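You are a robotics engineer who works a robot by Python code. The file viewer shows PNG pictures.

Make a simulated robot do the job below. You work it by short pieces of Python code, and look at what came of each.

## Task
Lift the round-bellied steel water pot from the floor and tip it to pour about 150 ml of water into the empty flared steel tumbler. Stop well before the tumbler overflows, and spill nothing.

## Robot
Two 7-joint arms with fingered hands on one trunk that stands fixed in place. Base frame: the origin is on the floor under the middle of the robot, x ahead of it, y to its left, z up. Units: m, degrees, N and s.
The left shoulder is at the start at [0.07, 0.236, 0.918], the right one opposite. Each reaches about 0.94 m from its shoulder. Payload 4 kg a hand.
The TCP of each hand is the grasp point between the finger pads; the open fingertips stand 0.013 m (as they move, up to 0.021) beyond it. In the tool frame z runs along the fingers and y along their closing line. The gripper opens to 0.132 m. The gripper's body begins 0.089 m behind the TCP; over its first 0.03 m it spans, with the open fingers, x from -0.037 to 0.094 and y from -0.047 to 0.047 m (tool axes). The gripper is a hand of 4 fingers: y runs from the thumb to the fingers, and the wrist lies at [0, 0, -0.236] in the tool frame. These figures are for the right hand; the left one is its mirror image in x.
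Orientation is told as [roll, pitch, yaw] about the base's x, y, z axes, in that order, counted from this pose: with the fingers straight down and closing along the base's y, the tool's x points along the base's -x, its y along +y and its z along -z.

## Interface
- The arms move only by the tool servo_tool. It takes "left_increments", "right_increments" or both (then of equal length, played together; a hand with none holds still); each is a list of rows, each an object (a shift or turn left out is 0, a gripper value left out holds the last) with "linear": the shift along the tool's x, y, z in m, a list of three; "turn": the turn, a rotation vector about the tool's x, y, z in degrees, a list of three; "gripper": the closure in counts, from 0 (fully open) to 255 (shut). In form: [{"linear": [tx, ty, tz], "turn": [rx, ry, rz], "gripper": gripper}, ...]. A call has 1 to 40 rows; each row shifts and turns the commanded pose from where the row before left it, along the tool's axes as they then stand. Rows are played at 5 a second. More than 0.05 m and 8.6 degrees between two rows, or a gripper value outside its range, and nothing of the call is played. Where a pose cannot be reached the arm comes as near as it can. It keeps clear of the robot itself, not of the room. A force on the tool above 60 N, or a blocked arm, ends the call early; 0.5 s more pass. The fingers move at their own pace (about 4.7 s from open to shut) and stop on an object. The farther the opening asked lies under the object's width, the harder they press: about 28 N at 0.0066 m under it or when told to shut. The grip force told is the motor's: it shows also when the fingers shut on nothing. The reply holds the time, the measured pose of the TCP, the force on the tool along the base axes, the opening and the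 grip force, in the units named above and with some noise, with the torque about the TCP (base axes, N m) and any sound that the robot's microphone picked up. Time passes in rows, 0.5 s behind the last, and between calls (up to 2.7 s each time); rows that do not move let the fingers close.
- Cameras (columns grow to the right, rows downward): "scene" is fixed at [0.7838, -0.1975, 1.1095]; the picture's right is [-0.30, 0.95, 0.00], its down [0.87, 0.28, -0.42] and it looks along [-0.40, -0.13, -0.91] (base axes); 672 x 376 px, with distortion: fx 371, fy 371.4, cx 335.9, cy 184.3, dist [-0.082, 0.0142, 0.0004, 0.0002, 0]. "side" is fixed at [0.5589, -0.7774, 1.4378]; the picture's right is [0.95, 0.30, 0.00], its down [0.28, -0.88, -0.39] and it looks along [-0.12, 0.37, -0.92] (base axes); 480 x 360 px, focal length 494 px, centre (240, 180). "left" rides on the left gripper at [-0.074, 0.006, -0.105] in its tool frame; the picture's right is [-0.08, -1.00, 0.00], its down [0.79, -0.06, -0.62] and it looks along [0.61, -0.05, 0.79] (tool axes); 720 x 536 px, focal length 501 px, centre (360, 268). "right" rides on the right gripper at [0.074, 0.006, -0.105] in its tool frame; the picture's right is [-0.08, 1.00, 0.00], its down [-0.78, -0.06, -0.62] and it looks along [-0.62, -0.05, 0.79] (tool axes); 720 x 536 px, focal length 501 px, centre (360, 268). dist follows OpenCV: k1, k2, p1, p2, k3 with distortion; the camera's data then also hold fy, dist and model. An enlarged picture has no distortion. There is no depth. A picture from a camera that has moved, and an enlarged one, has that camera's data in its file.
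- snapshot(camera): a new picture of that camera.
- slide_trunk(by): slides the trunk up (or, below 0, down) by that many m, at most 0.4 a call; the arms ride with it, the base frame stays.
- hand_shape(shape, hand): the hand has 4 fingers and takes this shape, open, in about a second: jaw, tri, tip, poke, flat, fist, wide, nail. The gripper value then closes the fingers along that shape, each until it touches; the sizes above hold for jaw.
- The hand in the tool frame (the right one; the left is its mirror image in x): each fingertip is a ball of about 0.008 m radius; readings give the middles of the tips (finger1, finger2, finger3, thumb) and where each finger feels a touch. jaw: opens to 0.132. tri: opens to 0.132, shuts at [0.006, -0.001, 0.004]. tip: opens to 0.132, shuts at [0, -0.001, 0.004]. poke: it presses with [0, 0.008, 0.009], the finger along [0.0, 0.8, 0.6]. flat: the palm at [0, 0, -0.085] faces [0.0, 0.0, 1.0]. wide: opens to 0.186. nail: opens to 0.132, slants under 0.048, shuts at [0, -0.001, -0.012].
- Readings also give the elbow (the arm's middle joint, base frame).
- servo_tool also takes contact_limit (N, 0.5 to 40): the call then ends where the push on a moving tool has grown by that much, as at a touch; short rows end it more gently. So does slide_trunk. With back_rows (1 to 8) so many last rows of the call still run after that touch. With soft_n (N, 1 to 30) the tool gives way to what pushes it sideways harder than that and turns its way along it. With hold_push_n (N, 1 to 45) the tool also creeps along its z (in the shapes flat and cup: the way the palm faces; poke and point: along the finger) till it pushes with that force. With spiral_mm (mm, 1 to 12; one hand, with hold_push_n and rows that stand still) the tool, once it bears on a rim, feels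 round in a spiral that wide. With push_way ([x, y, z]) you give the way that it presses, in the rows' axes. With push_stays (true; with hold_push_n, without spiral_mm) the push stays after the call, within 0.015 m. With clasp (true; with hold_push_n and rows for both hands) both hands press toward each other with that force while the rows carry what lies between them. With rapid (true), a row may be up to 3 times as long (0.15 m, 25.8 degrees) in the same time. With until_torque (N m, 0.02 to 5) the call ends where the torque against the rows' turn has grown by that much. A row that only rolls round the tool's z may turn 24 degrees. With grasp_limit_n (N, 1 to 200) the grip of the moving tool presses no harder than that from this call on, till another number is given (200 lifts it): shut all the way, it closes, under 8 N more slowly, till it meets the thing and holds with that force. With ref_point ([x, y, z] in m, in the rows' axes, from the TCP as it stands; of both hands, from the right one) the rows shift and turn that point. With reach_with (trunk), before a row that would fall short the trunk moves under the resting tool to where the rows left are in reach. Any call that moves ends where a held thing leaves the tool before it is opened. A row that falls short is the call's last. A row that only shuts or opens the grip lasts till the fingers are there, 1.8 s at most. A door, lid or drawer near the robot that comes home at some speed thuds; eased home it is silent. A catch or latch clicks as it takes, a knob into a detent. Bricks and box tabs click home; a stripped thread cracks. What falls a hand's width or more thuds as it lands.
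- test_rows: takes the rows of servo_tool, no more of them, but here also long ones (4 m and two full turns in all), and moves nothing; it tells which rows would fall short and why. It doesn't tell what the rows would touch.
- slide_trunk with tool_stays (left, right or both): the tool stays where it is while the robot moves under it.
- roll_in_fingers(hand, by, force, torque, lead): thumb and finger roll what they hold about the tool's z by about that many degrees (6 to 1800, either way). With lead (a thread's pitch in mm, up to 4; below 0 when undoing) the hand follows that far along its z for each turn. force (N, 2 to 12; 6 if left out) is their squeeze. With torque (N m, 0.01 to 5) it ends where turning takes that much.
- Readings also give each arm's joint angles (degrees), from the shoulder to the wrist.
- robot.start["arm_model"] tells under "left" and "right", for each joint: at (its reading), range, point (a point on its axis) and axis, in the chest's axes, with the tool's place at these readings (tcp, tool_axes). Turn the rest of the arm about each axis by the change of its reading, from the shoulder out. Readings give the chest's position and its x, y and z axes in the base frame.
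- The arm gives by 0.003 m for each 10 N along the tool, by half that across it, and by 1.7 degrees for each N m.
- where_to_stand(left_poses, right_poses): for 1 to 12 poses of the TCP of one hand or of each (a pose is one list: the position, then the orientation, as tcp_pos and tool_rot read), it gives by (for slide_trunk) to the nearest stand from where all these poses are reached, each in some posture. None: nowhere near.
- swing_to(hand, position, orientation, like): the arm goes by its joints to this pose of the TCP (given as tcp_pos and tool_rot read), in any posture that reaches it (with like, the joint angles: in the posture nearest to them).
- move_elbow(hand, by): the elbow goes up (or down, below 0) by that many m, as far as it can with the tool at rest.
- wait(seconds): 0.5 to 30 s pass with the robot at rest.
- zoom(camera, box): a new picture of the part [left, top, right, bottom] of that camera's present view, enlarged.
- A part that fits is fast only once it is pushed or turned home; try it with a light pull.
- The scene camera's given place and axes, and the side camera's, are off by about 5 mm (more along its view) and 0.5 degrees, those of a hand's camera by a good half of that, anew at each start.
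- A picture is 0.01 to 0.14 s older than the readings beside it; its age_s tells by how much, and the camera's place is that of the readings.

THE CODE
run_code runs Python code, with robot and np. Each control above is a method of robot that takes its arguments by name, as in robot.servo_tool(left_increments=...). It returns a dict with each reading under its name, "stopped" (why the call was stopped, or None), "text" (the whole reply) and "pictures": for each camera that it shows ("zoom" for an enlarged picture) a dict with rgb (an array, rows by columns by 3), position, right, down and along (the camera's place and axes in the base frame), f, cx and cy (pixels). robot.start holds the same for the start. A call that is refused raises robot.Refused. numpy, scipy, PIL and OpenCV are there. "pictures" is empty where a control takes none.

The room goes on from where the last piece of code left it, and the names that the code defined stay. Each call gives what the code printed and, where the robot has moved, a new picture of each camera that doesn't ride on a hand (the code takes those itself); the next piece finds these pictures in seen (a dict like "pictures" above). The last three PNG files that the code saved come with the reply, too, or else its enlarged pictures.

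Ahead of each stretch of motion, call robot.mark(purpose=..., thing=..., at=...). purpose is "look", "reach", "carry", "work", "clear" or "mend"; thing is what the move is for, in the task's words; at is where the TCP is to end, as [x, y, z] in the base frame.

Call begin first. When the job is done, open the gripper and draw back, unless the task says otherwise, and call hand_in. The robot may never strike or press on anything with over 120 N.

Request:
begin()

```text
The code runs in /workdir/runs/start0.
clock: 0.0
left_tcp_pos: [0.3293, -0.0623, 0.4489]
left_tool_rot: [0.2, 0.1, 0.0]
left_wrist_force: [-0.3, 1.2, 0.0]
left_wrist_torque: [0.02, -0.02, -0.04]
left_grip_width: 0.1318
left_gripper_force: 0.0
left_shape: jaw
left_fingertips: [[-0.023, 0.0742, 0.0045], [-0.0006, 0.0741, 0.0049], [0.0231, 0.0729, 0.0052], [0.0003, -0.0764, 0.0044]]
left_joint angles: [8.6, 1.8, -58.1, 109.6, 20.7, -113.9, 128.7]
left_elbow: [0.1374, 0.2182, 0.5748]
right_tcp_pos: [0.2024, -0.6333, 0.4187]
right_tool_rot: [0.1, 0.1, 0.0]
right_wrist_force: [0.5, 0.0, -0.1]
right_wrist_torque: [-0.02, 0.01, -0.02]
right_grip_width: 0.1324
right_gripper_force: 0.0
right_shape: jaw
right_fingertips: [[0.0226, 0.0736, 0.005], [0.0003, 0.0742, 0.0052], [-0.0223, 0.0744, 0.0049], [0.0009, -0.0752, 0.0034]]
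right_joint angles: [-5.4, 106.8, -61.8, 101.5, -21.7, 6.1, 6.0]
right_elbow: [0.0934, -0.5764, 0.9881]
trunk travel left (down, up): [-0.397, 0.543]
chest position: [0.0006, -0.0025, 0.9168]
chest axes: [[1.0, -0.0002, -0.0015], [0.0002, 1.0, 0.0024], [0.0015, -0.0024, 1.0]]
at 0 s; pictures: scene, side
```

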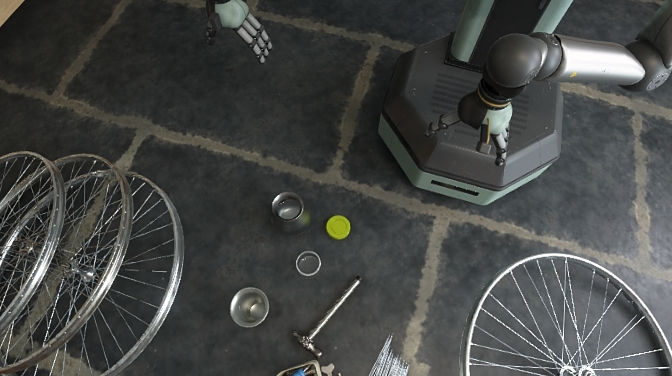

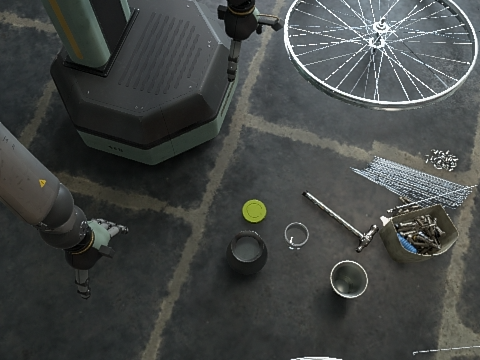

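```python
from PIL import Image
def save(p,name): Image.fromarray(p['rgb']).save(name)
z1=robot.zoom(camera='scene',box=[215,175,365,335])['pictures']['zoom']; save(z1,'z1.png')
z2=robot.zoom(camera='side',box=[215,185,385,315])['pictures']['zoom']; save(z2,'z2.png')
for z in (z1,z2): print({k:(v if k!='rgb' else v.shape) for k,v in z.items()})
print(robot.start['arm_model'])
print({k:v for k,v in robot.start['pictures']['scene'].items() if k!='rgb'})
```

```text
{'position': array([ 0.7838, -0.1975,  1.1095]), 'right': array([-0.3031,  0.953 ,  0.    ]), 'down': array([ 0.8666,  0.2757, -0.4159]), 'along': array([-0.3963, -0.1261, -0.9094]), 'f': 858.0, 'cx': 444.8, 'cy': 21.6, 'age_s': 0.087, 'rgb': (378, 672, 3)}
{'position': array([ 0.5589, -0.7774,  1.4378]), 'right': array([0.9538, 0.3004, 0.    ]), 'down': array([ 0.2772, -0.8799, -0.386 ]), 'along': array([-0.116 ,  0.3682, -0.9225]), 'f': 1369.5, 'cx': 73.8, 'cy': -13.8, 'age_s': 0.077, 'rgb': (360, 480, 3)}
{'left': {'at': [8.59, 1.78, -58.13, 109.57, 20.7, -113.93, 128.72], 'range': [[-66.0, 170.0], [-23.0, 147.0], [-147.0, 147.0], [2.0, 144.0], [-84.0, 84.0], [-115.0, 115.0], [-172.0, 172.0]], 'point': [[0.0686, 0.1644, 0.0], [0.0686, 0.2377, -0.0002], [0.0843, 0.2407, -0.1032], [0.1375, 0.221, -0.3417], [0.2722, -0.0138, -0.2629], [0.3281, -0.0585, -0.2308], [0.3282, -0.0588, -0.2858]], 'axis': [[0.0, -1.0, 0.0024], [0.9886, 0.0004, 0.1508], [-0.1508, -0.0287, 0.9882], [-0.837, -0.5281, -0.143], [-0.3182, 0.2572, 0.9124], [-0.6257, -0.7801, 0.0017], [-0.0021, 0.0038, 1.0]], 'slides': [False, False, False, False, False, False, False], 'tcp': [0.3285, -0.0595, -0.4671], 'tool_axes': [[-1.0, 0.0002, -0.0021], [0.0002, 1.0, -0.0038], [0.0021, -0.0038, -1.0]]}, 'right': {'at': [-5.38, 106.85, -61.8, 101.47, -21.68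, 6.07, 6.03], 'range': [[-66.0, 170.0], [-23.0, 147.0], [-147.0, 147.0], [2.0, 144.0], [-84.0, 84.0], [-115.0, 115.0], [-172.0, 172.0]], 'point': [[0.0686, -0.1601, 0.0008], [0.0686, -0.2333, 0.0009], [0.0714, -0.333, 0.0312], [0.0902, -0.5736, 0.0743], [0.1998, -0.6221, -0.1809], [0.2008, -0.6306, -0.2589], [0.201, -0.6308, -0.3139]], 'axis': [[0.0, -1.0, 0.0024], [-0.9957, 0.0002, 0.0923], [0.0267, -0.9564, 0.2908], [0.9193, 0.1378, 0.3687], [0.1043, -0.9885, 0.1096], [0.9945, 0.1051, 0.0016], [0.002, -0.0036, -1.0]], 'slides': [False, False, False, False, False, False, False], 'tcp': [0.2013, -0.6315, -0.4953], 'tool_axes': [[-1.0, 0.0, -0.002], [0.0, 1.0, -0.0036], [0.002, -0.0036, -1.0]]}}
{'position': array([ 0.7838, -0.1975,  1.1095]), 'right': array([-0.3031,  0.953 ,  0.    ]), 'down': array([ 0.8666,  0.2757, -0.4159]), 'along': array([-0.3963, -0.1261, -0.9094]), 'f': 371.0, 'cx': 335.9, 'cy': 184.3, 'fy': 371.4, 'dist': array([-0.082 ,  0.0142,  0.0004,  0.0002,  0.    ]), 'model': 'radial', 'age_s': 0.087}
at 0 s; pictures: z1.png, z2.png
```

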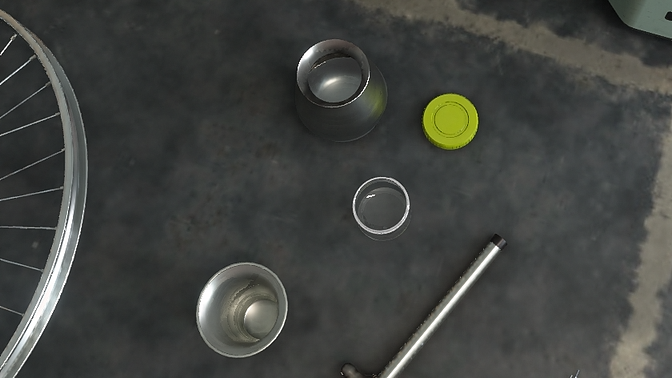

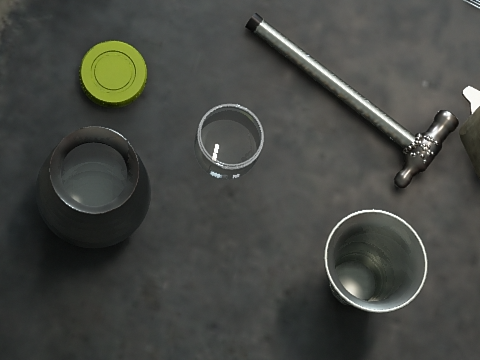

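```python
def zm(cam,box,name):
    z=robot.zoom(camera=cam,box=box)['pictures']['zoom']; 
    print(name,{k:(v if k!='rgb' else v.shape) for k,v in z.items()})
    return z
zp1=zm('scene',[255,180,325,243],'zp1')
zp2=zm('side',[208,222,288,282],'zp2')
zt1=zm('scene',[215,275,285,338],'zt1')
zt2=zm('side',[310,250,390,310],'zt2')
def up(z,s=2,g=0.7):
    a=(255*(z['rgb']/255.)**g).astype(np.uint8)
    return Image.fromarray(a).resize((a.shape[1]*s,a.shape[0]*s),Image.BICUBIC)
up(zp1).save('a.png'); up(zp2).save('b.png')
```

```text
zp1 {'position': array([ 0.7838, -0.1975,  1.1095]), 'right': array([-0.3031,  0.953 ,  0.    ]), 'down': array([ 0.8666,  0.2757, -0.4159]), 'along': array([-0.3963, -0.1261, -0.9094]), 'f': 2214.1, 'cx': 611.3, 'cy': 25.7, 'age_s': 0.087, 'rgb': (378, 672, 3)}
zp2 {'position': array([ 0.5589, -0.7774,  1.4378]), 'right': array([0.9538, 0.3004, 0.    ]), 'down': array([ 0.2772, -0.8799, -0.386 ]), 'along': array([-0.116 ,  0.3682, -0.9225]), 'f': 2967.3, 'cx': 192.0, 'cy': -252.0, 'age_s': 0.077, 'rgb': (360, 480, 3)}
zt1 {'position': array([ 0.7838, -0.1975,  1.1095]), 'right': array([-0.3031,  0.953 ,  0.    ]), 'down': array([ 0.8666,  0.2757, -0.4159]), 'along': array([-0.3963, -0.1261, -0.9094]), 'f': 2127.8, 'cx': 837.6, 'cy': -522.8, 'age_s': 0.087, 'rgb': (378, 672, 3)}
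zt2 {'position': array([ 0.5589, -0.7774,  1.4378]), 'right': array([0.9538, 0.3004, 0.    ]), 'down': array([ 0.2772, -0.8799, -0.386 ]), 'along': array([-0.116 ,  0.3682, -0.9225]), 'f': 2967.3, 'cx': -420.0, 'cy': -420.0, 'age_s': 0.077, 'rgb': (360, 480, 3)}
at 0 s; pictures: a.png, b.png
```

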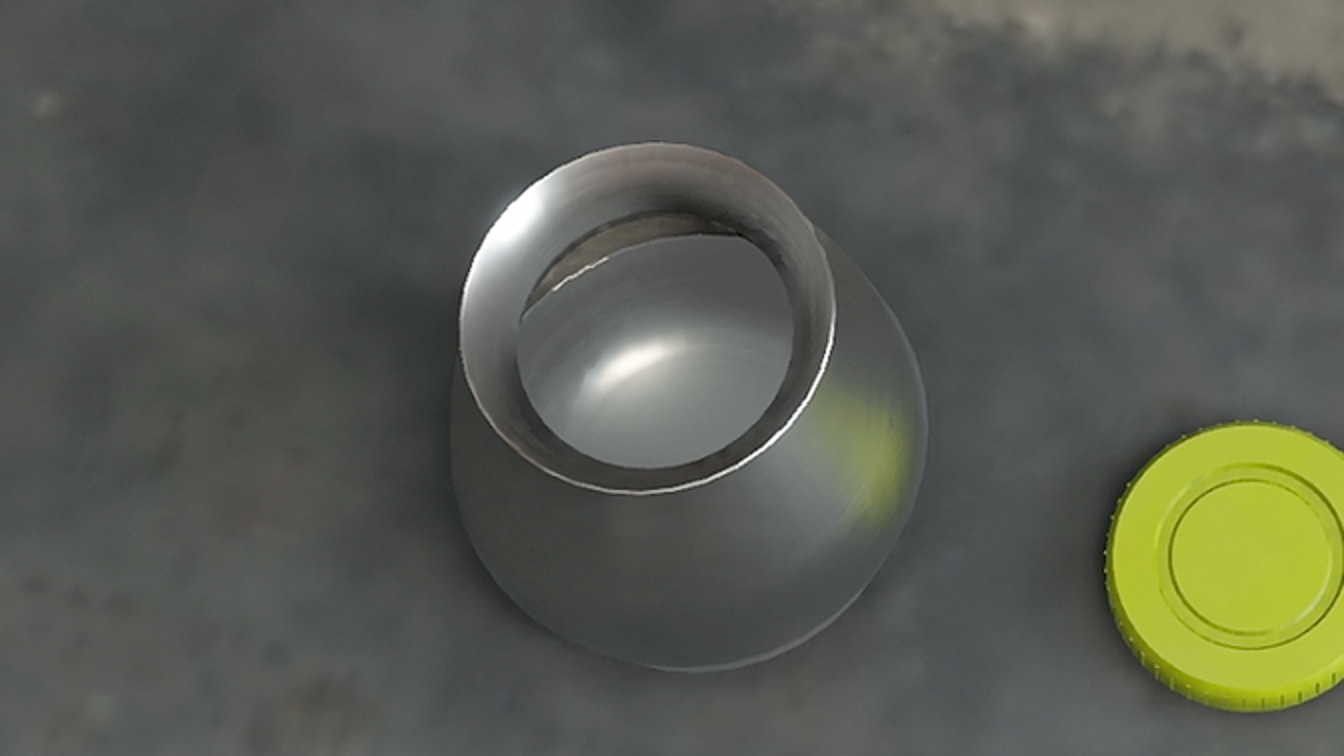

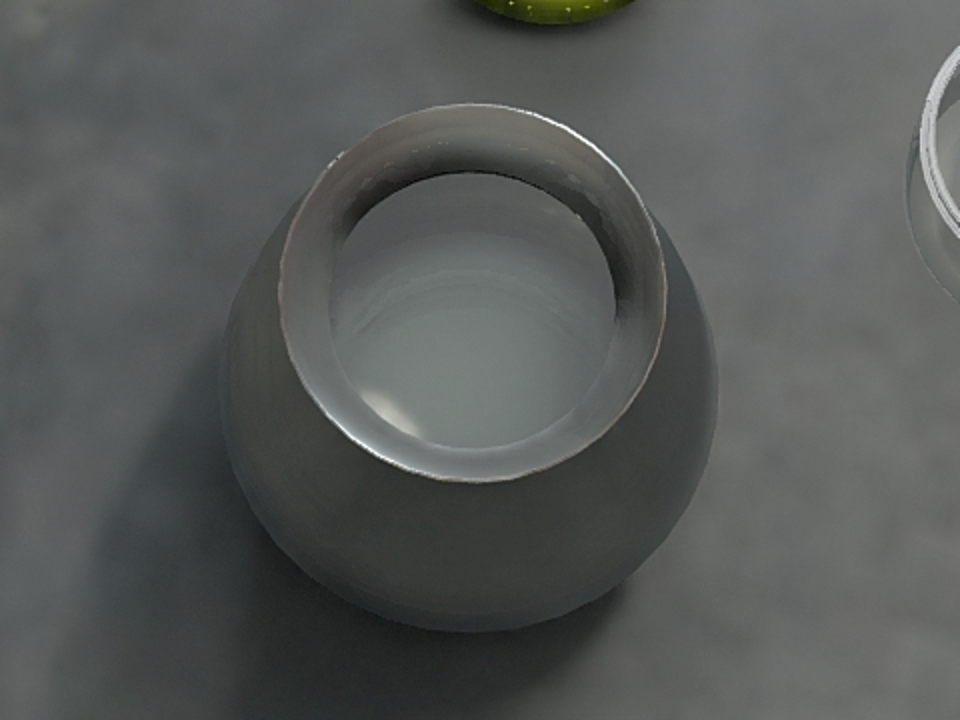

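```python
up(zt1).save('c.png'); up(zt2).save('d.png')
```

```text
at 0 s; pictures: c.png, d.png
```

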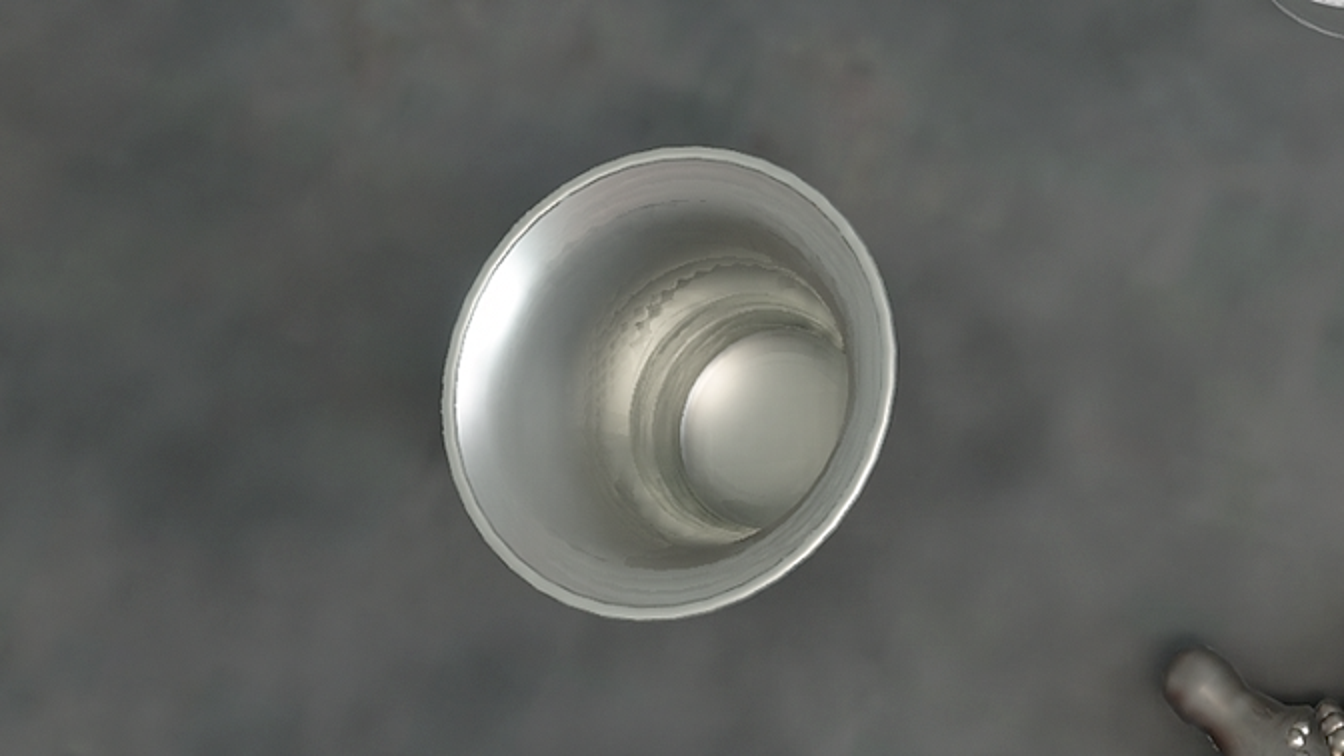

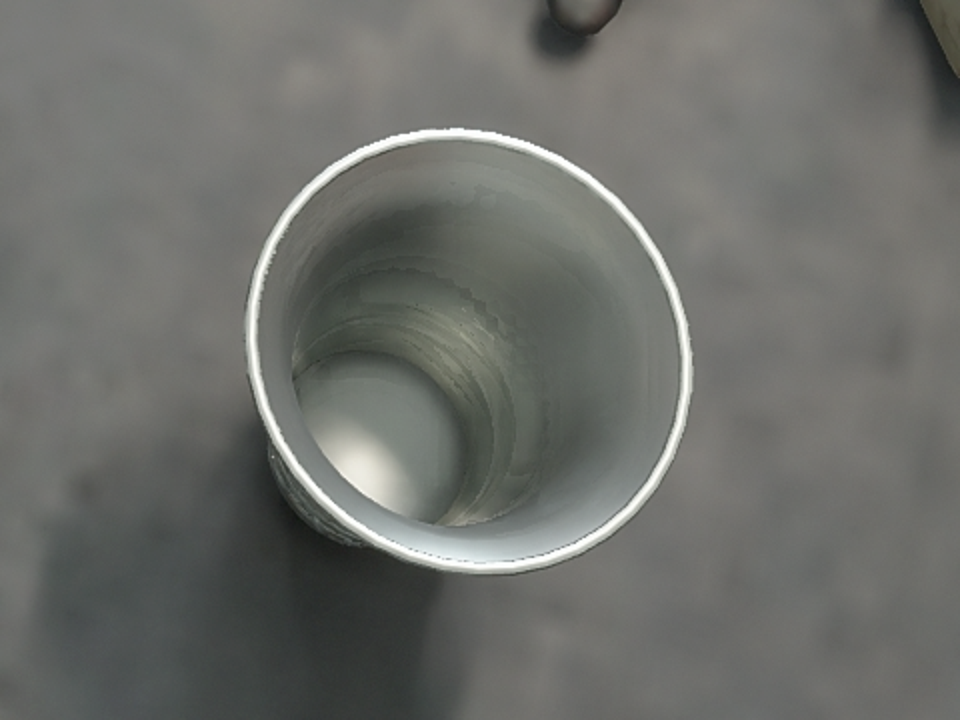

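```python
from scipy.optimize import least_squares
from scipy.spatial.transform import Rotation as Rot
def ray(c,uv,s=1):
    uv=np.atleast_2d(np.array(uv,float))/s
    d=np.array(c['along'])[None]+((uv[:,0]-c['cx'])/c['f'])[:,None]*np.array(c['right'])+((uv[:,1]-c['cy'])/c['f'])[:,None]*np.array(c['down'])
    return d/np.linalg.norm(d,axis=1)[:,None]
def onz(c,uv,z,s=1):
    d=ray(c,uv,s); p=np.array(c['position'])
    return p+d*((z-p[2])/d[:,2])[:,None]
def proj(c,P,s=1):
    P=np.atleast_2d(P)-np.array(c['position'])
    w=P@np.array(c['along'])
    return s*np.stack([c['cx']+c['f']*(P@np.array(c['right']))/w,c['cy']+c['f']*(P@np.array(c['down']))/w],1)
def fitc(obs,x0,s=2):
    def f(x):
        return np.concatenate([np.linalg.norm(onz(c,uv,x[2],s)[:,:2]-x[:2],axis=1)-x[3] for c,uv in obs])
    r=least_squares(f,x0); return r.x.round(4),np.std(r.fun).round(5)
def fit1(c,uv,z,s=2):
    P=onz(c,uv,z,s)[:,:2]
    r=least_squares(lambda x:np.linalg.norm(P-x[:2],axis=1)-x[2],[*P.mean(0),.04]); return r.x.round(4),np.std(r.fun).round(5)
pr1=[(460,330),(467,275),(495,220),(540,180),(600,150),(660,141),(720,152),(775,185),(815,232),(836,300),(828,360),(795,418),(740,466),(690,487),(635,495),(570,484),(515,452),(475,400)]
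pr2=[(279,295),(292,225),(335,158),(400,116),(470,103),(545,117),(605,155),(648,210),(667,290),(655,360),(610,428),(545,470),(475,483),(400,469),(335,425),(292,360)]
tr1=[(442,410),(455,335),(490,255),(545,197),(620,158),(690,146),(770,162),(840,215),(880,275),(897,355),(885,430),(845,512),(785,570),(720,606),(645,620),(570,605),(505,560),(460,490)]
tr2=[(245,335),(260,255),(305,187),(370,143),(450,127),(530,141),(605,185),(665,260),(693,365),(677,445),(630,517),(560,562),(485,575),(400,559),(325,510),(268,435)]
print('pot rim',fitc([(zp1,pr1),(zp2,pr2)],[.45,-.45,.1,.04]))
print('tum rim',fitc([(zt1,tr1),(zt2,tr2)],[.75,-.45,.1,.04]))
pn1=[(518,345),(530,295),(570,247),(620,219),(675,211),(735,228),(778,270),(794,330),(780,390),(735,440),(690,462),(645,468),(590,455),(540,412)]
pn2=[(330,305),(345,240),(400,190),(470,172),(540,187),(595,235),(616,305),(600,375),(545,430),(475,448),(400,430),(350,380)]
print('pot neck',fitc([(zp1,pn1),(zp2,pn2)],[.45,-.45,.1,.04]))
pb1=[(451,440),(462,520),(500,590),(570,643),(640,667),(700,671),(770,658),(840,615),(895,540),(922,470),(927,410),(912,345)]
pb2=[(221,385),(232,460),(275,540),(350,603),(410,625),(470,633),(550,620),(630,575),(690,500),(716,420),(716,350),(226,330)]
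print('pot belly',fitc([(zp1,pb1),(zp2,pb2)],[.45,-.45,.05,.06]))
tb1=[(681,430),(692,385),(730,345),(785,328),(830,338),(690,475),(720,513),(755,528)]
tb2=[(300,375),(330,357),(365,351),(415,365),(455,405),(467,450),(458,495),(440,520)]
print('tum bottom',fitc([(zt1,tb1),(zt2,tb2)],[.75,-.45,.0,.03]))
for z in (0,.02,.04,.06,.08,.1,.11,.12,.13,.14,.15):
    print(z,'pr',fit1(zp1,pr1,z)[0],fit1(zp2,pr2,z)[0],'pb',fit1(zp1,pb1,z)[0],fit1(zp2,pb2,z)[0],'pn',fit1(zp1,pn1,z)[0],fit1(zp2,pn2,z)[0])
for z in (0,.005,.1,.11,.12,.13,.14,.15):
    print(z,'tr',fit1(zt1,tr1,z)[0],fit1(zt2,tr2,z)[0],'tb',fit1(zt1,tb1,z)[0],fit1(zt2,tb2,z)[0])
```

```text
pot rim (array([ 0.4714, -0.4389,  0.148 ,  0.0436]), np.float64(0.00152))
tum rim (array([ 0.7527, -0.4396,  0.1324,  0.0492]), np.float64(0.00121))
pot neck (array([ 0.4712, -0.4386,  0.1326,  0.0323]), np.float64(0.00176))
pot belly (array([ 0.4717, -0.4377,  0.0623,  0.0594]), np.float64(0.00154))
tum bottom (array([ 0.7523, -0.4397,  0.0164,  0.023 ]), np.float64(0.00196))
0 pr [ 0.4213 -0.4749  0.0505] [ 0.4636 -0.4012  0.0484] pb [ 0.4509 -0.4515  0.0631] [ 0.4697 -0.4242  0.0616] pn [ 0.4264 -0.47    0.0367] [ 0.4648 -0.4055  0.0355]
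0.02 pr [ 0.4278 -0.4699  0.0496] [ 0.4649 -0.4064  0.0477] pb [ 0.4569 -0.4469  0.0619] [ 0.4709 -0.4291  0.0607] pn [ 0.4329 -0.4651  0.0361] [ 0.4662 -0.4107  0.0351]
0.04 pr [ 0.4343 -0.4649  0.0487] [ 0.4663 -0.4116  0.047 ] pb [ 0.4629 -0.4423  0.0608] [ 0.4722 -0.434   0.0598] pn [ 0.4393 -0.4602  0.0354] [ 0.4675 -0.4159  0.0346]
0.06 pr [ 0.4409 -0.4599  0.0478] [ 0.4676 -0.4169  0.0464] pb [ 0.4689 -0.4378  0.0597] [ 0.4734 -0.4389  0.059 ] pn [ 0.4458 -0.4553  0.0347] [ 0.4688 -0.421   0.0341]
0.08 pr [ 0.4474 -0.4549  0.0469] [ 0.4689 -0.4221  0.0457] pb [ 0.4749 -0.4332  0.0585] [ 0.4746 -0.4438  0.0581] pn [ 0.4522 -0.4504  0.0341] [ 0.4701 -0.4262  0.0336]
0.1 pr [ 0.4539 -0.4499  0.046 ] [ 0.4702 -0.4273  0.045 ] pb [ 0.4809 -0.4286  0.0574] [ 0.4759 -0.4488  0.0573] pn [ 0.4586 -0.4454  0.0334] [ 0.4714 -0.4314  0.0331]
0.11 pr [ 0.4572 -0.4474  0.0455] [ 0.4709 -0.43    0.0447] pb [ 0.4839 -0.4263  0.0568] [ 0.4765 -0.4512  0.0568] pn [ 0.4619 -0.443   0.0331] [ 0.472  -0.434   0.0328]
0.12 pr [ 0.4605 -0.4449  0.0451] [ 0.4716 -0.4326  0.0443] pb [ 0.4869 -0.424   0.0563] [ 0.4771 -0.4537  0.0564] pn [ 0.4651 -0.4405  0.0328] [ 0.4727 -0.4366  0.0326]
0.13 pr [ 0.4637 -0.4424  0.0446] [ 0.4722 -0.4352  0.044 ] pb [ 0.4899 -0.4217  0.0557] [ 0.4777 -0.4561  0.056 ] pn [ 0.4683 -0.4381  0.0324] [ 0.4733 -0.4392  0.0323]
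0.14 pr [ 0.467  -0.4399  0.0442] [ 0.4729 -0.4378  0.0437] pb [ 0.4929 -0.4194  0.0551] [ 0.4784 -0.4586  0.0556] pn [ 0.4715 -0.4356  0.0321] [ 0.474  -0.4417  0.0321]
0.15 pr [ 0.4703 -0.4374  0.0437] [ 0.4735 -0.4404  0.0433] pb [ 0.4959 -0.4172  0.0546] [ 0.479  -0.461   0.0551] pn [ 0.4747 -0.4332  0.0318] [ 0.4747 -0.4443  0.0318]
0 tr [ 0.7468 -0.4717  0.056 ] [ 0.7743 -0.4059  0.0541] tb [ 0.7495 -0.4417  0.0237] [ 0.7571 -0.4363  0.0232]
0.005 tr [ 0.747  -0.4705  0.0557] [ 0.7735 -0.4072  0.0539] tb [ 0.7497 -0.4406  0.0236] [ 0.7564 -0.4375  0.0231]
0.1 tr [ 0.7502 -0.447   0.0509] [ 0.7593 -0.4317  0.0504] tb [ 0.7526 -0.4197  0.0216] [ 0.7433 -0.46    0.0216]
0.11 tr [ 0.7505 -0.4446  0.0504] [ 0.7578 -0.4343  0.05  ] tb [ 0.7529 -0.4175  0.0213] [ 0.7419 -0.4624  0.0214]
0.12 tr [ 0.7508 -0.4421  0.0499] [ 0.7563 -0.4369  0.0496] tb [ 0.7532 -0.4153  0.0211] [ 0.7405 -0.4648  0.0212]
0.13 tr [ 0.7512 -0.4396  0.0494] [ 0.7548 -0.4395  0.0492] tb [ 0.7535 -0.4131  0.0209] [ 0.7392 -0.4671  0.0211]
0.14 tr [ 0.7515 -0.4371  0.0489] [ 0.7533 -0.4421  0.0489] tb [ 0.7538 -0.4109  0.0207] [ 0.7378 -0.4695  0.0209]
0.15 tr [ 0.7518 -0.4347  0.0484] [ 0.7518 -0.4447  0.0485] tb [ 0.7542 -0.4087  0.0205] [ 0.7364 -0.4719  0.0208]
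at 0 s; pictures: none, as the robot has not moved
```

```python
hr=robot.snapshot(camera='right')['pictures']['right']; save(hr,'hr.png')
hl=robot.snapshot(camera='left')['pictures']['left']; save(hl,'hl.png')
for z in (hr,hl): print({k:(v if k!='rgb' else v.shape) for k,v in z.items()})
```

```text
{'position': array([ 0.1286, -0.6266,  0.523 ]), 'right': array([0.0768, 0.9971, 0.0017]), 'down': array([ 0.7858, -0.0616,  0.6153]), 'along': array([ 0.6136, -0.0459, -0.7883]), 'f': 501.3, 'cx': 360.0, 'cy': 268.0, 'age_s': 0.036, 'rgb': (536, 720, 3)}
{'position': array([ 0.4033, -0.056 ,  0.5525]), 'right': array([ 7.70e-02, -9.97e-01, -4.00e-04]), 'down': array([-0.7846, -0.0608,  0.6171]), 'along': array([-0.6153, -0.0472, -0.7869]), 'f': 501.3, 'cx': 360.0, 'cy': 268.0, 'age_s': 0.047, 'rgb': (536, 720, 3)}
at 0 s; pictures: hr.png, hl.png
```

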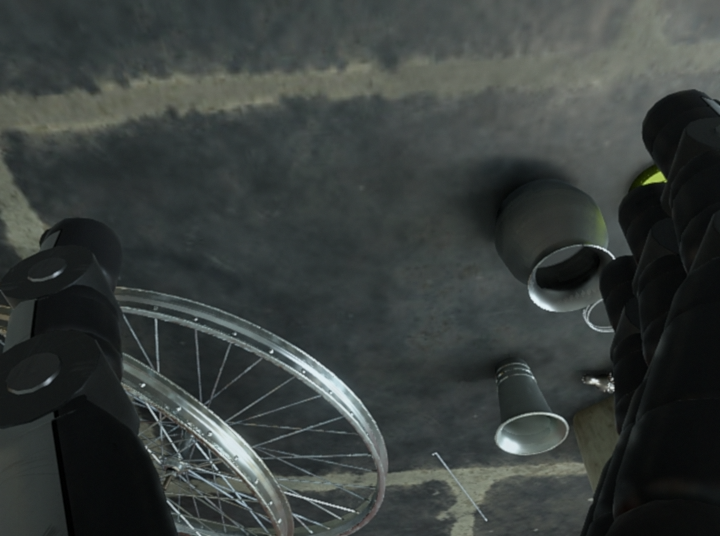

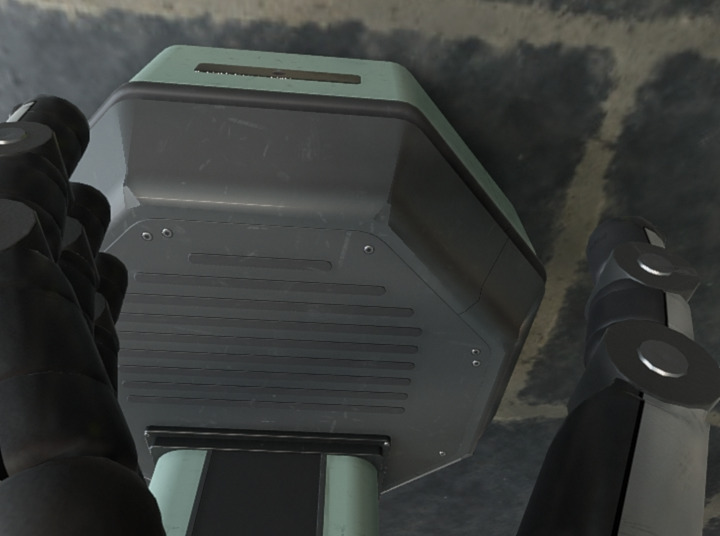

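```python
zp3=zm('right',[455,165,655,320],'zp3'); zt3=zm('right',[460,350,610,465],'zt3')
up(zp3,2,.6).save('a.png'); up(zt3,2,.6).save('b.png')
```

```text
zp3 {'position': array([ 0.1286, -0.6266,  0.523 ]), 'right': array([0.0768, 0.9971, 0.0017]), 'down': array([ 0.7858, -0.0616,  0.6153]), 'along': array([ 0.6136, -0.0459, -0.7883]), 'f': 1733.6, 'cx': -314.3, 'cy': 356.2, 'age_s': 0.036, 'rgb': (536, 720, 3)}
zt3 {'position': array([ 0.1286, -0.6266,  0.523 ]), 'right': array([0.0768, 0.9971, 0.0017]), 'down': array([ 0.7858, -0.0616,  0.6153]), 'along': array([ 0.6136, -0.0459, -0.7883]), 'f': 2336.6, 'cx': -455.7, 'cy': -382.2, 'age_s': 0.036, 'rgb': (536, 720, 3)}
at 0 s; pictures: a.png, b.png
```

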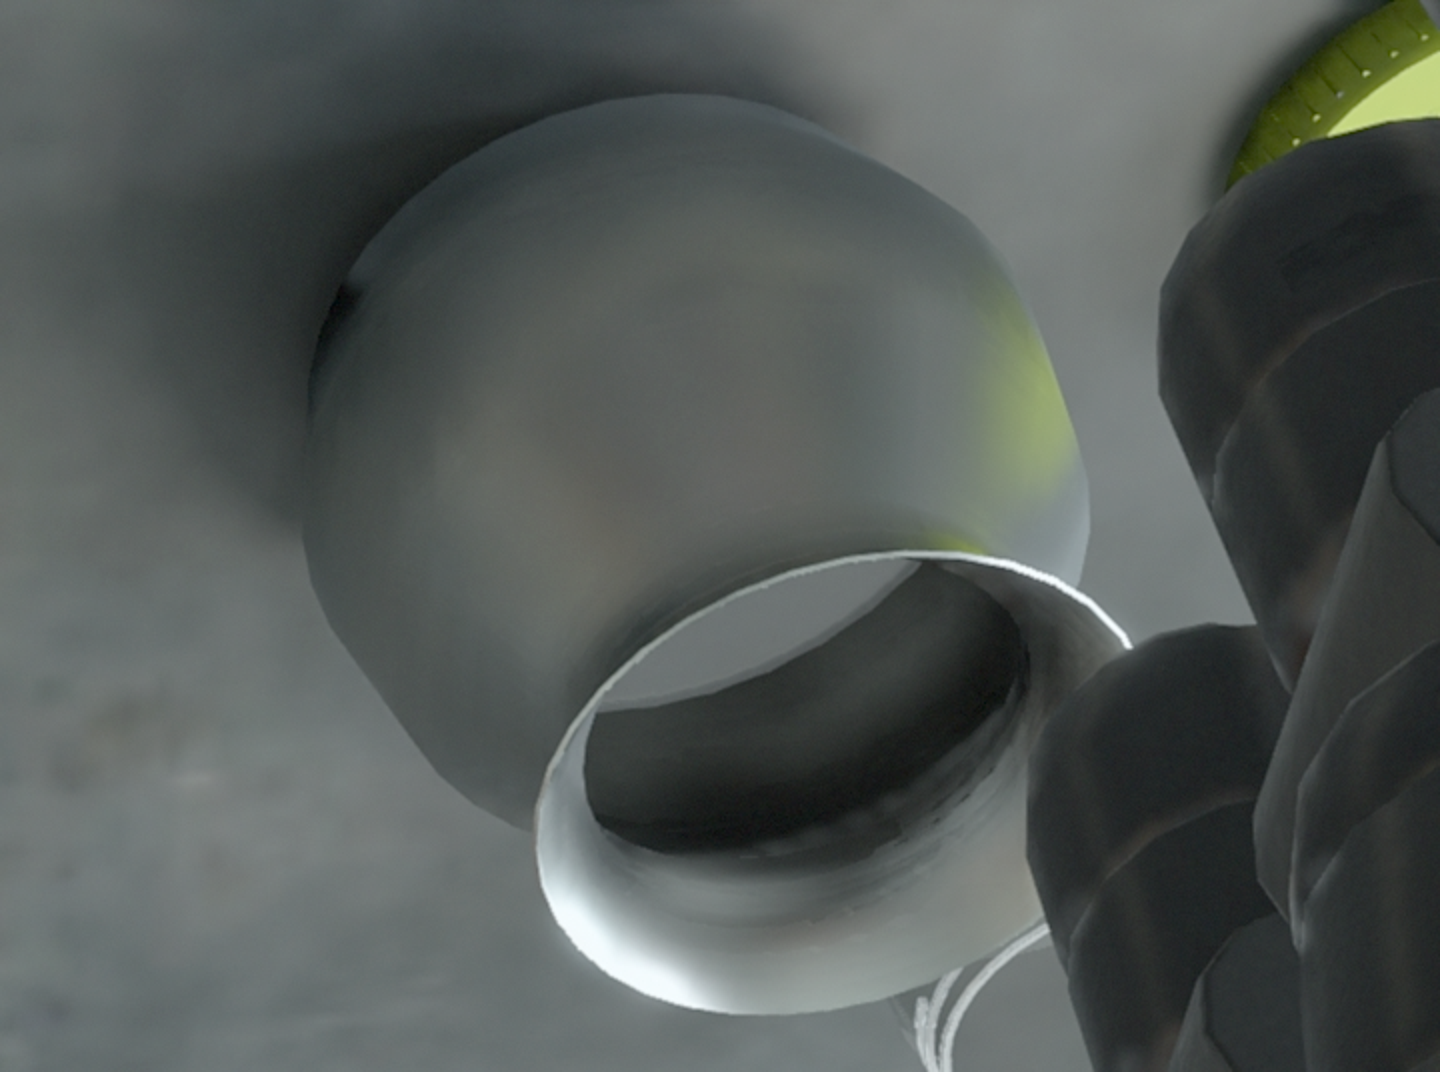

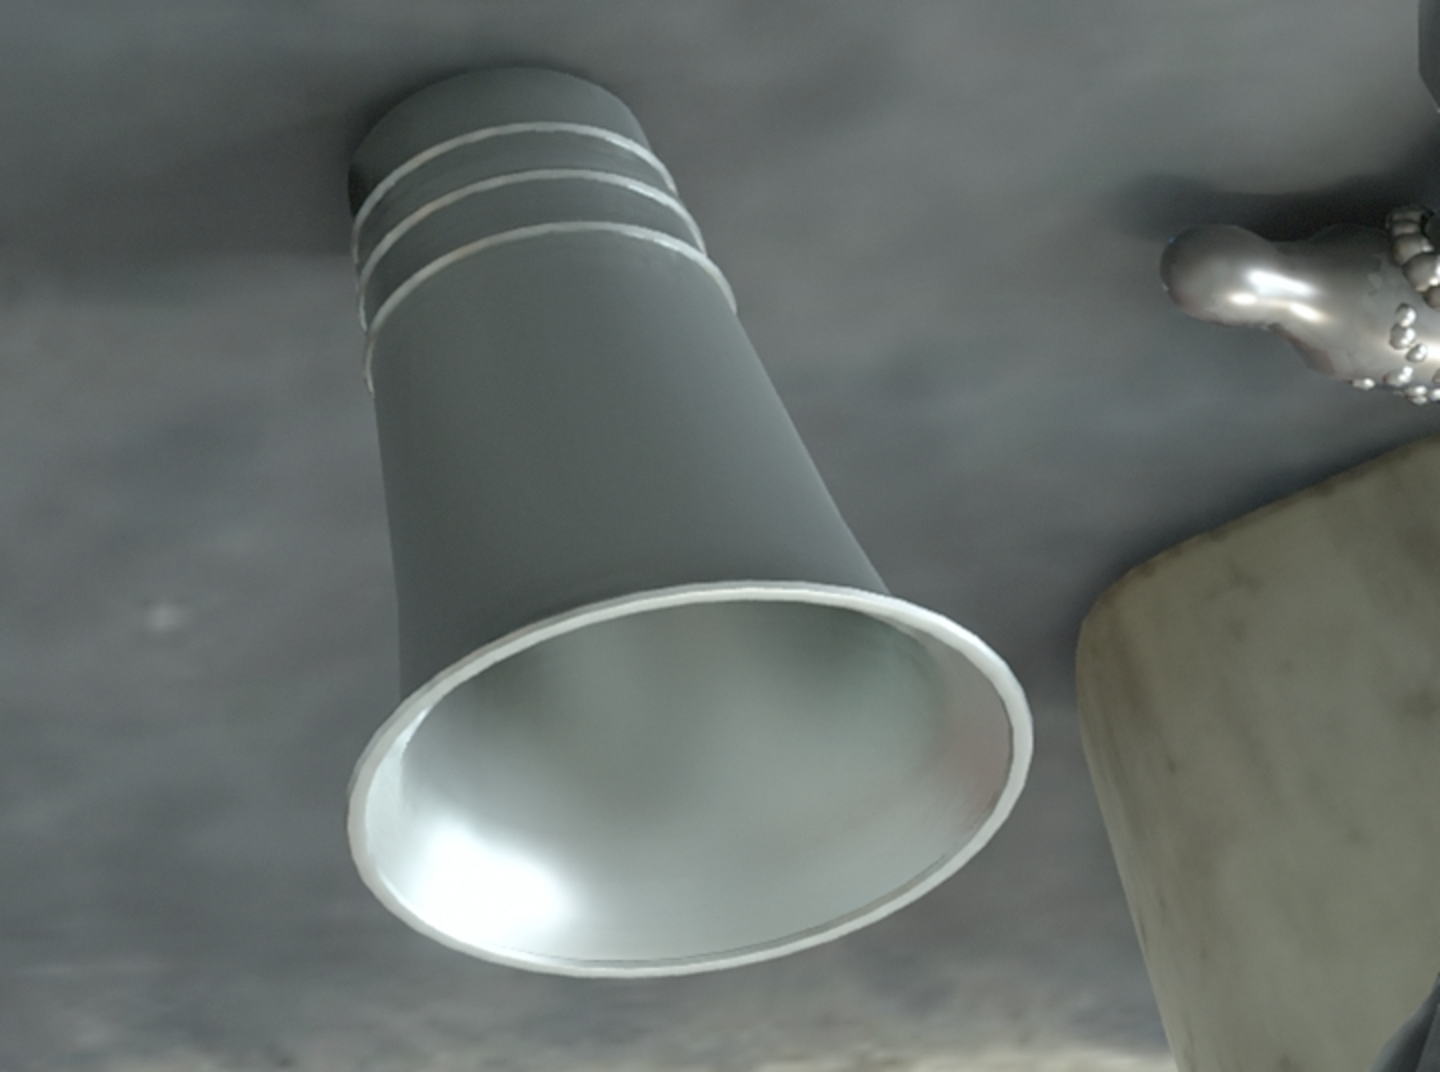

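```python
pr3=[(535,830),(548,770),(590,700),(660,637),(740,592),(820,564),(910,550),(1000,558),(1070,587),(1120,630),(542,885),(575,945),(640,992),(720,1012),(790,1014),(880,1001),(960,968),(1030,925)]
tr3=[(347,820),(365,750),(420,688),(510,632),(620,595),(740,580),(850,587),(940,614),(1005,665),(1033,740),(1012,815),(950,880),(860,928),(750,964),(630,978),(520,968),(430,938),(370,890)]
print('pot rim',fitc([(zp1,pr1),(zp2,pr2),(zp3,pr3)],[.45,-.45,.1,.04]))
print('tum rim',fitc([(zt1,tr1),(zt2,tr2),(zt3,tr3)],[.75,-.45,.1,.04]))
for z in (.12,.13,.135,.14,.145,.15): print(z,fit1(zp3,pr3,z),fit1(zt3,tr3,z))
tb3=[(349,175),(362,140),(400,104),(450,77),(510,67),(570,75),(615,97),(640,128)]
print(fit1(zt3,tb3,0))
def sil(c,uv,ctr,s=2):
    # silhouette points -> (z, r) by tangent planes
    d=ray(c,uv,s); p=np.array(c['position']); out=[]
    for i in range(len(d)-1):
        n=np.cross(d[i],d[i+1]); n/=np.linalg.norm(n); m=d[i]+d[i+1]; m/=np.linalg.norm(m)
        h=n[:2]/np.linalg.norm(n[:2])
        A=np.array([m[:2],-h]).T; t,r=np.linalg.solve(A,np.array(ctr)-p[:2])
        out.append((round(p[2]+t*m[2],4),round(abs(r),4)))
    return out
for zz in (.14,.145):
    c=fit1(zp3,pr3,zz)[0][:2]
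    print(zz,c)
    print(sil(zp3,[(530,830),(480,808),(438,774),(385,703),(330,624),(310,580),(303,530),(305,440),(310,370),(325,320),(370,240),(430,183),(510,132),(600,102),(680,93),(760,103),(830,135),(900,175),(965,216),(1000,262),(1040,340),(1075,440),(1089,500),(1088,545),(1080,585)],c))
c=fit1(zt3,tr3,.127)[0][:2]
print(sil(zt3,[(349,185),(372,400),(386,510),(398,600),(400,690)],c),sil(zt3,[(645,140),(740,320),(800,440),(845,525),(888,592)],c))
wl3=[(600,712),(660,706),(720,691),(780,665),(840,631),(890,594),(920,566)]
wl1=[(523,319),(556,290),(605,261),(650,243),(700,235),(742,235)]
for z in np.arange(.05,.111,.005):
    c3=fit1(zp3,pr3,.143)[0][:2]; c1=fit1(zp1,pr1,.143)[0][:2]
    print(round(z,3),np.linalg.norm(onz(zp3,wl3,z,2)[:,:2]-c3,axis=1).round(4),np.linalg.norm(onz(zp1,wl1,z,2)[:,:2]-c1,axis=1).round(4))
```

```text
pot rim (array([ 0.4667, -0.4385,  0.1326,  0.044 ]), np.float64(0.00319))
tum rim (array([ 0.7524, -0.4388,  0.1201,  0.05  ]), np.float64(0.0025))
0.12 (array([ 0.4753, -0.4312,  0.045 ]), np.float64(0.00019)) (array([ 0.7509, -0.4368,  0.0502]), np.float64(0.00034))
0.13 (array([ 0.4667, -0.436 ,  0.0439]), np.float64(0.00018)) (array([ 0.7355, -0.4415,  0.049 ]), np.float64(0.00033))
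0.135 (array([ 0.4624, -0.4385,  0.0433]), np.float64(0.00018)) (array([ 0.7277, -0.4439,  0.0483]), np.float64(0.00033))
0.14 (array([ 0.4581, -0.4409,  0.0428]), np.float64(0.00018)) (array([ 0.72  , -0.4462,  0.0477]), np.float64(0.00032))
0.145 (array([ 0.4538, -0.4433,  0.0422]), np.float64(0.00018)) (array([ 0.7123, -0.4486,  0.0471]), np.float64(0.00032))
0.15 (array([ 0.4495, -0.4457,  0.0417]), np.float64(0.00017)) (array([ 0.7046, -0.451 ,  0.0465]), np.float64(0.00031))
(array([ 0.7518, -0.4366,  0.0242]), np.float64(0.00026))
0.14 [ 0.4581 -0.4409]
[(np.float64(0.0877), np.float64(0.0538)), (np.float64(0.0906), np.float64(0.0524)), (np.float64(0.0858), np.float64(0.0533)), (np.float64(0.0645), np.float64(0.0569)), (np.float64(0.0555), np.float64(0.0581)), (np.float64(0.0585), np.float64(0.0582)), (np.float64(0.0492), np.float64(0.0563)), (np.float64(0.0292), np.float64(0.0516)), (np.float64(0.0261), np.float64(0.0508)), (np.float64(0.0219), np.float64(0.0486)), (np.float64(0.0284), np.float64(0.0526)), (np.float64(0.0122), np.float64(0.0421)), (np.float64(0.0221), np.float64(0.0487)), (np.float64(0.025), np.float64(0.0506)), (np.float64(0.0243), np.float64(0.0502)), (np.float64(0.0227), np.float64(0.0495)), (np.float64(0.0383), np.float64(0.0538)), (np.float64(0.0556), np.float64(0.0578)), (np.float64(0.0515), np.float64(0.0576)), (np.float64(0.0604), np.float64(0.057)), (np.float64(0.077), np.float64(0.0548)), (np.float64(0.0915), np.float64(0.0521)), (np.float64(0.0925), np.float64(0.0519)), (np.float64(0.0936), np.float64(0.0515))]
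0.145 [ 0.4538 -0.4433]
[(np.float64(0.0933), np.float64(0.0531)), (np.float64(0.0962), np.float64(0.0518)), (np.float64(0.0915), np.float64(0.0526)), (np.float64(0.0705), np.float64(0.0562)), (np.float64(0.0616), np.float64(0.0574)), (np.float64(0.0646), np.float64(0.0575)), (np.float64(0.0553), np.float64(0.0556)), (np.float64(0.0357), np.float64(0.051)), (np.float64(0.0326), np.float64(0.0502)), (np.float64(0.0284), np.float64(0.048)), (np.float64(0.0349), np.float64(0.0519)), (np.float64(0.0191), np.float64(0.0417)), (np.float64(0.0285), np.float64(0.048)), (np.float64(0.0314), np.float64(0.0499)), (np.float64(0.0307), np.float64(0.0495)), (np.float64(0.0292), np.float64(0.0489)), (np.float64(0.0446), np.float64(0.053)), (np.float64(0.0616), np.float64(0.0571)), (np.float64(0.0577), np.float64(0.0568)), (np.float64(0.0664), np.float64(0.0563)), (np.float64(0.0828), np.float64(0.0541)), (np.float64(0.0971), np.float64(0.0514)), (np.float64(0.0981), np.float64(0.0512)), (np.float64(0.0992), np.float64(0.0508))]
[(np.float64(0.0312), np.float64(0.0265)), (np.float64(0.0625), np.float64(0.0303)), (np.float64(0.0808), np.float64(0.0323)), (np.float64(0.0981), np.float64(0.0349))] [(np.float64(0.0344), np.float64(0.0266)), (np.float64(0.065), np.float64(0.0301)), (np.float64(0.0853), np.float64(0.0324)), (np.float64(0.1009), np.float64(0.0349))]
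0.05 [0.0578 0.0582 0.0584 0.058  0.058  0.0581 0.0581] [0.0567 0.0564 0.0565 0.0575 0.0582 0.0591]
0.055 [0.0538 0.0539 0.0539 0.0534 0.0535 0.0538 0.0541] [0.0548 0.0544 0.0544 0.0554 0.0562 0.0572]
0.06 [0.0498 0.0496 0.0494 0.0488 0.049  0.0496 0.0501] [0.053  0.0524 0.0523 0.0532 0.0541 0.0553]
0.065 [0.0459 0.0453 0.0448 0.0443 0.0446 0.0454 0.0462] [0.0512 0.0504 0.0501 0.0511 0.0521 0.0535]
0.07 [0.0422 0.0411 0.0403 0.0397 0.0402 0.0414 0.0425] [0.0494 0.0484 0.048  0.049  0.0501 0.0516]
0.075 [0.0387 0.037  0.0359 0.0351 0.0358 0.0374 0.0389] [0.0476 0.0464 0.0459 0.0468 0.0481 0.0498]
0.08 [0.0353 0.033  0.0314 0.0305 0.0314 0.0336 0.0355] [0.0459 0.0445 0.0438 0.0447 0.0461 0.048 ]
0.085 [0.0322 0.0291 0.027  0.026  0.0272 0.03   0.0324] [0.0442 0.0425 0.0416 0.0426 0.0441 0.0463]
0.09 [0.0296 0.0255 0.0227 0.0214 0.0231 0.0267 0.0297] [0.0425 0.0406 0.0395 0.0404 0.0421 0.0445]
0.095 [0.0274 0.0223 0.0185 0.0168 0.0191 0.0237 0.0274] [0.0409 0.0387 0.0374 0.0383 0.0402 0.0428]
0.1 [0.0258 0.0195 0.0145 0.0122 0.0156 0.0214 0.0258] [0.0394 0.0368 0.0353 0.0362 0.0383 0.0412]
0.105 [0.0249 0.0175 0.011  0.0077 0.0126 0.0198 0.0249] [0.0378 0.035  0.0331 0.0341 0.0364 0.0395]
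0.11 [0.0248 0.0166 0.0085 0.0032 0.0109 0.0192 0.0247] [0.0364 0.0331 0.031  0.032  0.0345 0.038 ]
at 0 s; pictures: none, as the robot has not moved
```

```python
def adj(c,e):
    R=np.array([c['right'],c['down'],c['along']]).T
    R2=R@Rot.from_rotvec(e[3:]).as_matrix()
    d=dict(c); d['position']=np.array(c['position'])+R@e[:3]; d['right'],d['down'],d['along']=R2.T
    return d
def cres(c,uv,ctr,z,r,s=2): return (np.linalg.norm(onz(c,uv,z,s)[:,:2]-ctr,axis=1)-r)
sg=np.array([.004,.004,.007,.007,.007,.007])
def f(x):
    e1,e2,e3=x[0:6],x[6:12],x[12:18]; pc=x[18:20]; ph,prr=x[20:22]; tc=x[22:24]; th,trr,tbi,tbo=x[24:28]; nz,nr=x[28:30]
    o=[cres(adj(zp1,e1),pr1,pc,ph,prr),cres(adj(zp2,e2),pr2,pc,ph,prr),cres(adj(zp3,e3),pr3,pc,ph,prr),
       cres(adj(zp1,e1),pn1,pc,nz,nr),cres(adj(zp2,e2),pn2,pc,nz,nr),
       cres(adj(zt1,e1),tr1,tc,th,trr),cres(adj(zt2,e2),tr2,tc,th,trr),cres(adj(zt3,e3),tr3,tc,th,trr+.0003),
       cres(adj(zt1,e1),tb1,tc,.002,tbi),cres(adj(zt2,e2),tb2,tc,.002,tbi),cres(adj(zt3,e3),tb3,tc,0,tbo)]
    return np.concatenate([np.concatenate(o)/.0005,e1/sg,e2/sg,e3/sg/.55])
x0=np.r_[np.zeros(18),.47,-.44,.133,.044,.752,-.44,.12,.05,.023,.024,.118,.033]
r=least_squares(f,x0,x_scale=.01); X=r.x
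print(X.round(4)); print(np.sqrt(np.diag(np.linalg.inv(r.jac.T@r.jac))).round(4), np.std(r.fun))
E1,E2,E3=X[0:6],X[6:12],X[12:18]
c=X[18:20]
S=np.array(sil(adj(zp3,E3),[(530,830),(480,808),(438,774),(385,703),(330,624),(310,580),(303,530),(305,440),(310,370),(325,320),(370,240),(430,183),(510,132),(600,102),(680,93),(760,103),(830,135),(900,175),(965,216),(1000,262),(1040,340),(1075,440),(1089,500),(1088,545),(1080,585)],c))
print(S[np.argsort(S[:,0])])
for z in np.arange(.03,.061,.005):
    print(round(z,3),np.linalg.norm(onz(adj(zp3,E3),wl3,z,2)[:,:2]-c,axis=1).round(4),np.linalg.norm(onz(adj(zp1,E1),wl1,z,2)[:,:2]-c,axis=1).round(4))
a1=adj(z1,E1); a2=adj(z2,E2)
def tri(obs):
    A=np.zeros((3,3)); b=np.zeros(3)
    for c,uv in obs:
        d=ray(c,uv)[0]; M=np.eye(3)-np.outer(d,d); A+=M; b+=M@np.array(c['position'])
    return np.linalg.solve(A,b).round(4)
print('jar',tri([(a1,(381,205)),(a2,(230,136))]),'lid',tri([(a1,(451,119)),(a2,(114,70))]),'hammer',tri([(a1,(500,241)),(a2,(252,21))]),tri([(a1,(347,370)),(a2,(402,180))]))
zw=zm('scene',[0,130,260,376],'zw'); up(zw,2,.8).save('a.png')
zw2=zm('right',[0,230,420,536],'zw2'); up(zw2,2,.7).save('b.png')
```

```text
[ 4.900e-03 -2.100e-03  9.900e-03 -7.600e-03 -2.800e-03  5.700e-03
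 -1.100e-03  1.000e-03 -9.000e-04  1.000e-04 -3.100e-03  9.000e-04
 -6.000e-04  2.500e-03 -1.400e-03  3.500e-03 -3.100e-03  5.000e-04
  4.673e-01 -4.378e-01  1.303e-01  4.400e-02  7.514e-01 -4.396e-01
  1.197e-01  4.960e-02  2.320e-02  2.410e-02  1.148e-01  3.260e-02]
[0.003  0.0026 0.0041 0.002  0.0024 0.0029 0.003  0.0029 0.0048 0.002
 0.0022 0.0028 0.0019 0.0018 0.0026 0.002  0.0022 0.0026 0.0023 0.0021
 0.0008 0.0002 0.0027 0.0024 0.0006 0.0002 0.0002 0.0004 0.0009 0.0001] 0.5494579546549756
[[-0.001   0.0438]
 [ 0.0085  0.0502]
 [ 0.0085  0.05  ]
 [ 0.0092  0.051 ]
 [ 0.0109  0.0516]
 [ 0.0116  0.0521]
 [ 0.0128  0.0524]
 [ 0.0154  0.0543]
 [ 0.016   0.0532]
 [ 0.0253  0.0553]
 [ 0.0366  0.058 ]
 [ 0.0389  0.0592]
 [ 0.043   0.0599]
 [ 0.0432  0.0595]
 [ 0.0462  0.06  ]
 [ 0.048   0.0586]
 [ 0.0522  0.0586]
 [ 0.0651  0.0564]
 [ 0.0743  0.0549]
 [ 0.076   0.0555]
 [ 0.0791  0.054 ]
 [ 0.0801  0.0535]
 [ 0.0811  0.0534]
 [ 0.0822  0.053 ]]
0.03 [0.0626 0.0632 0.0634 0.0631 0.063  0.063  0.0629] [0.0595 0.0592 0.0592 0.0599 0.0602 0.0608]
0.035 [0.0585 0.0588 0.0589 0.0585 0.0585 0.0587 0.0588] [0.0576 0.0572 0.0571 0.0578 0.0582 0.059 ]
0.04 [0.0545 0.0545 0.0545 0.054  0.0541 0.0545 0.0549] [0.0558 0.0552 0.055  0.0557 0.0562 0.0571]
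0.045 [0.0506 0.0503 0.05   0.0494 0.0497 0.0503 0.0509] [0.054  0.0532 0.0529 0.0536 0.0542 0.0553]
0.05 [0.0468 0.046  0.0455 0.0449 0.0452 0.0462 0.0471] [0.0522 0.0513 0.0508 0.0515 0.0522 0.0534]
0.055 [0.0431 0.0419 0.041  0.0403 0.0409 0.0422 0.0434] [0.0504 0.0493 0.0487 0.0494 0.0502 0.0516]
0.06 [0.0396 0.0378 0.0366 0.0358 0.0365 0.0383 0.0399] [0.0487 0.0474 0.0466 0.0473 0.0483 0.0498]
jar [ 0.5872 -0.3409  0.0537] lid [ 0.4469 -0.2952  0.0187] hammer [ 0.5771 -0.1902  0.0083] [ 0.7751 -0.3208  0.015 ]
zw {'position': array([ 0.7838, -0.1975,  1.1095]), 'right': array([-0.3031,  0.953 ,  0.    ]), 'down': array([ 0.8666,  0.2757, -0.4159]), 'along': array([-0.3963, -0.1261, -0.9094]), 'f': 525.4, 'cx': 526.2, 'cy': 82.4, 'age_s': 0.087, 'rgb': (378, 672, 3)}
zw2 {'position': array([ 0.1286, -0.6266,  0.523 ]), 'right': array([0.0768, 0.9971, 0.0017]), 'down': array([ 0.7858, -0.0616,  0.6153]), 'along': array([ 0.6136, -0.0459, -0.7883]), 'f': 859.4, 'cx': 617.1, 'cy': 76.6, 'age_s': 0.036, 'rgb': (536, 720, 3)}
at 0 s; pictures: a.png, b.png
```

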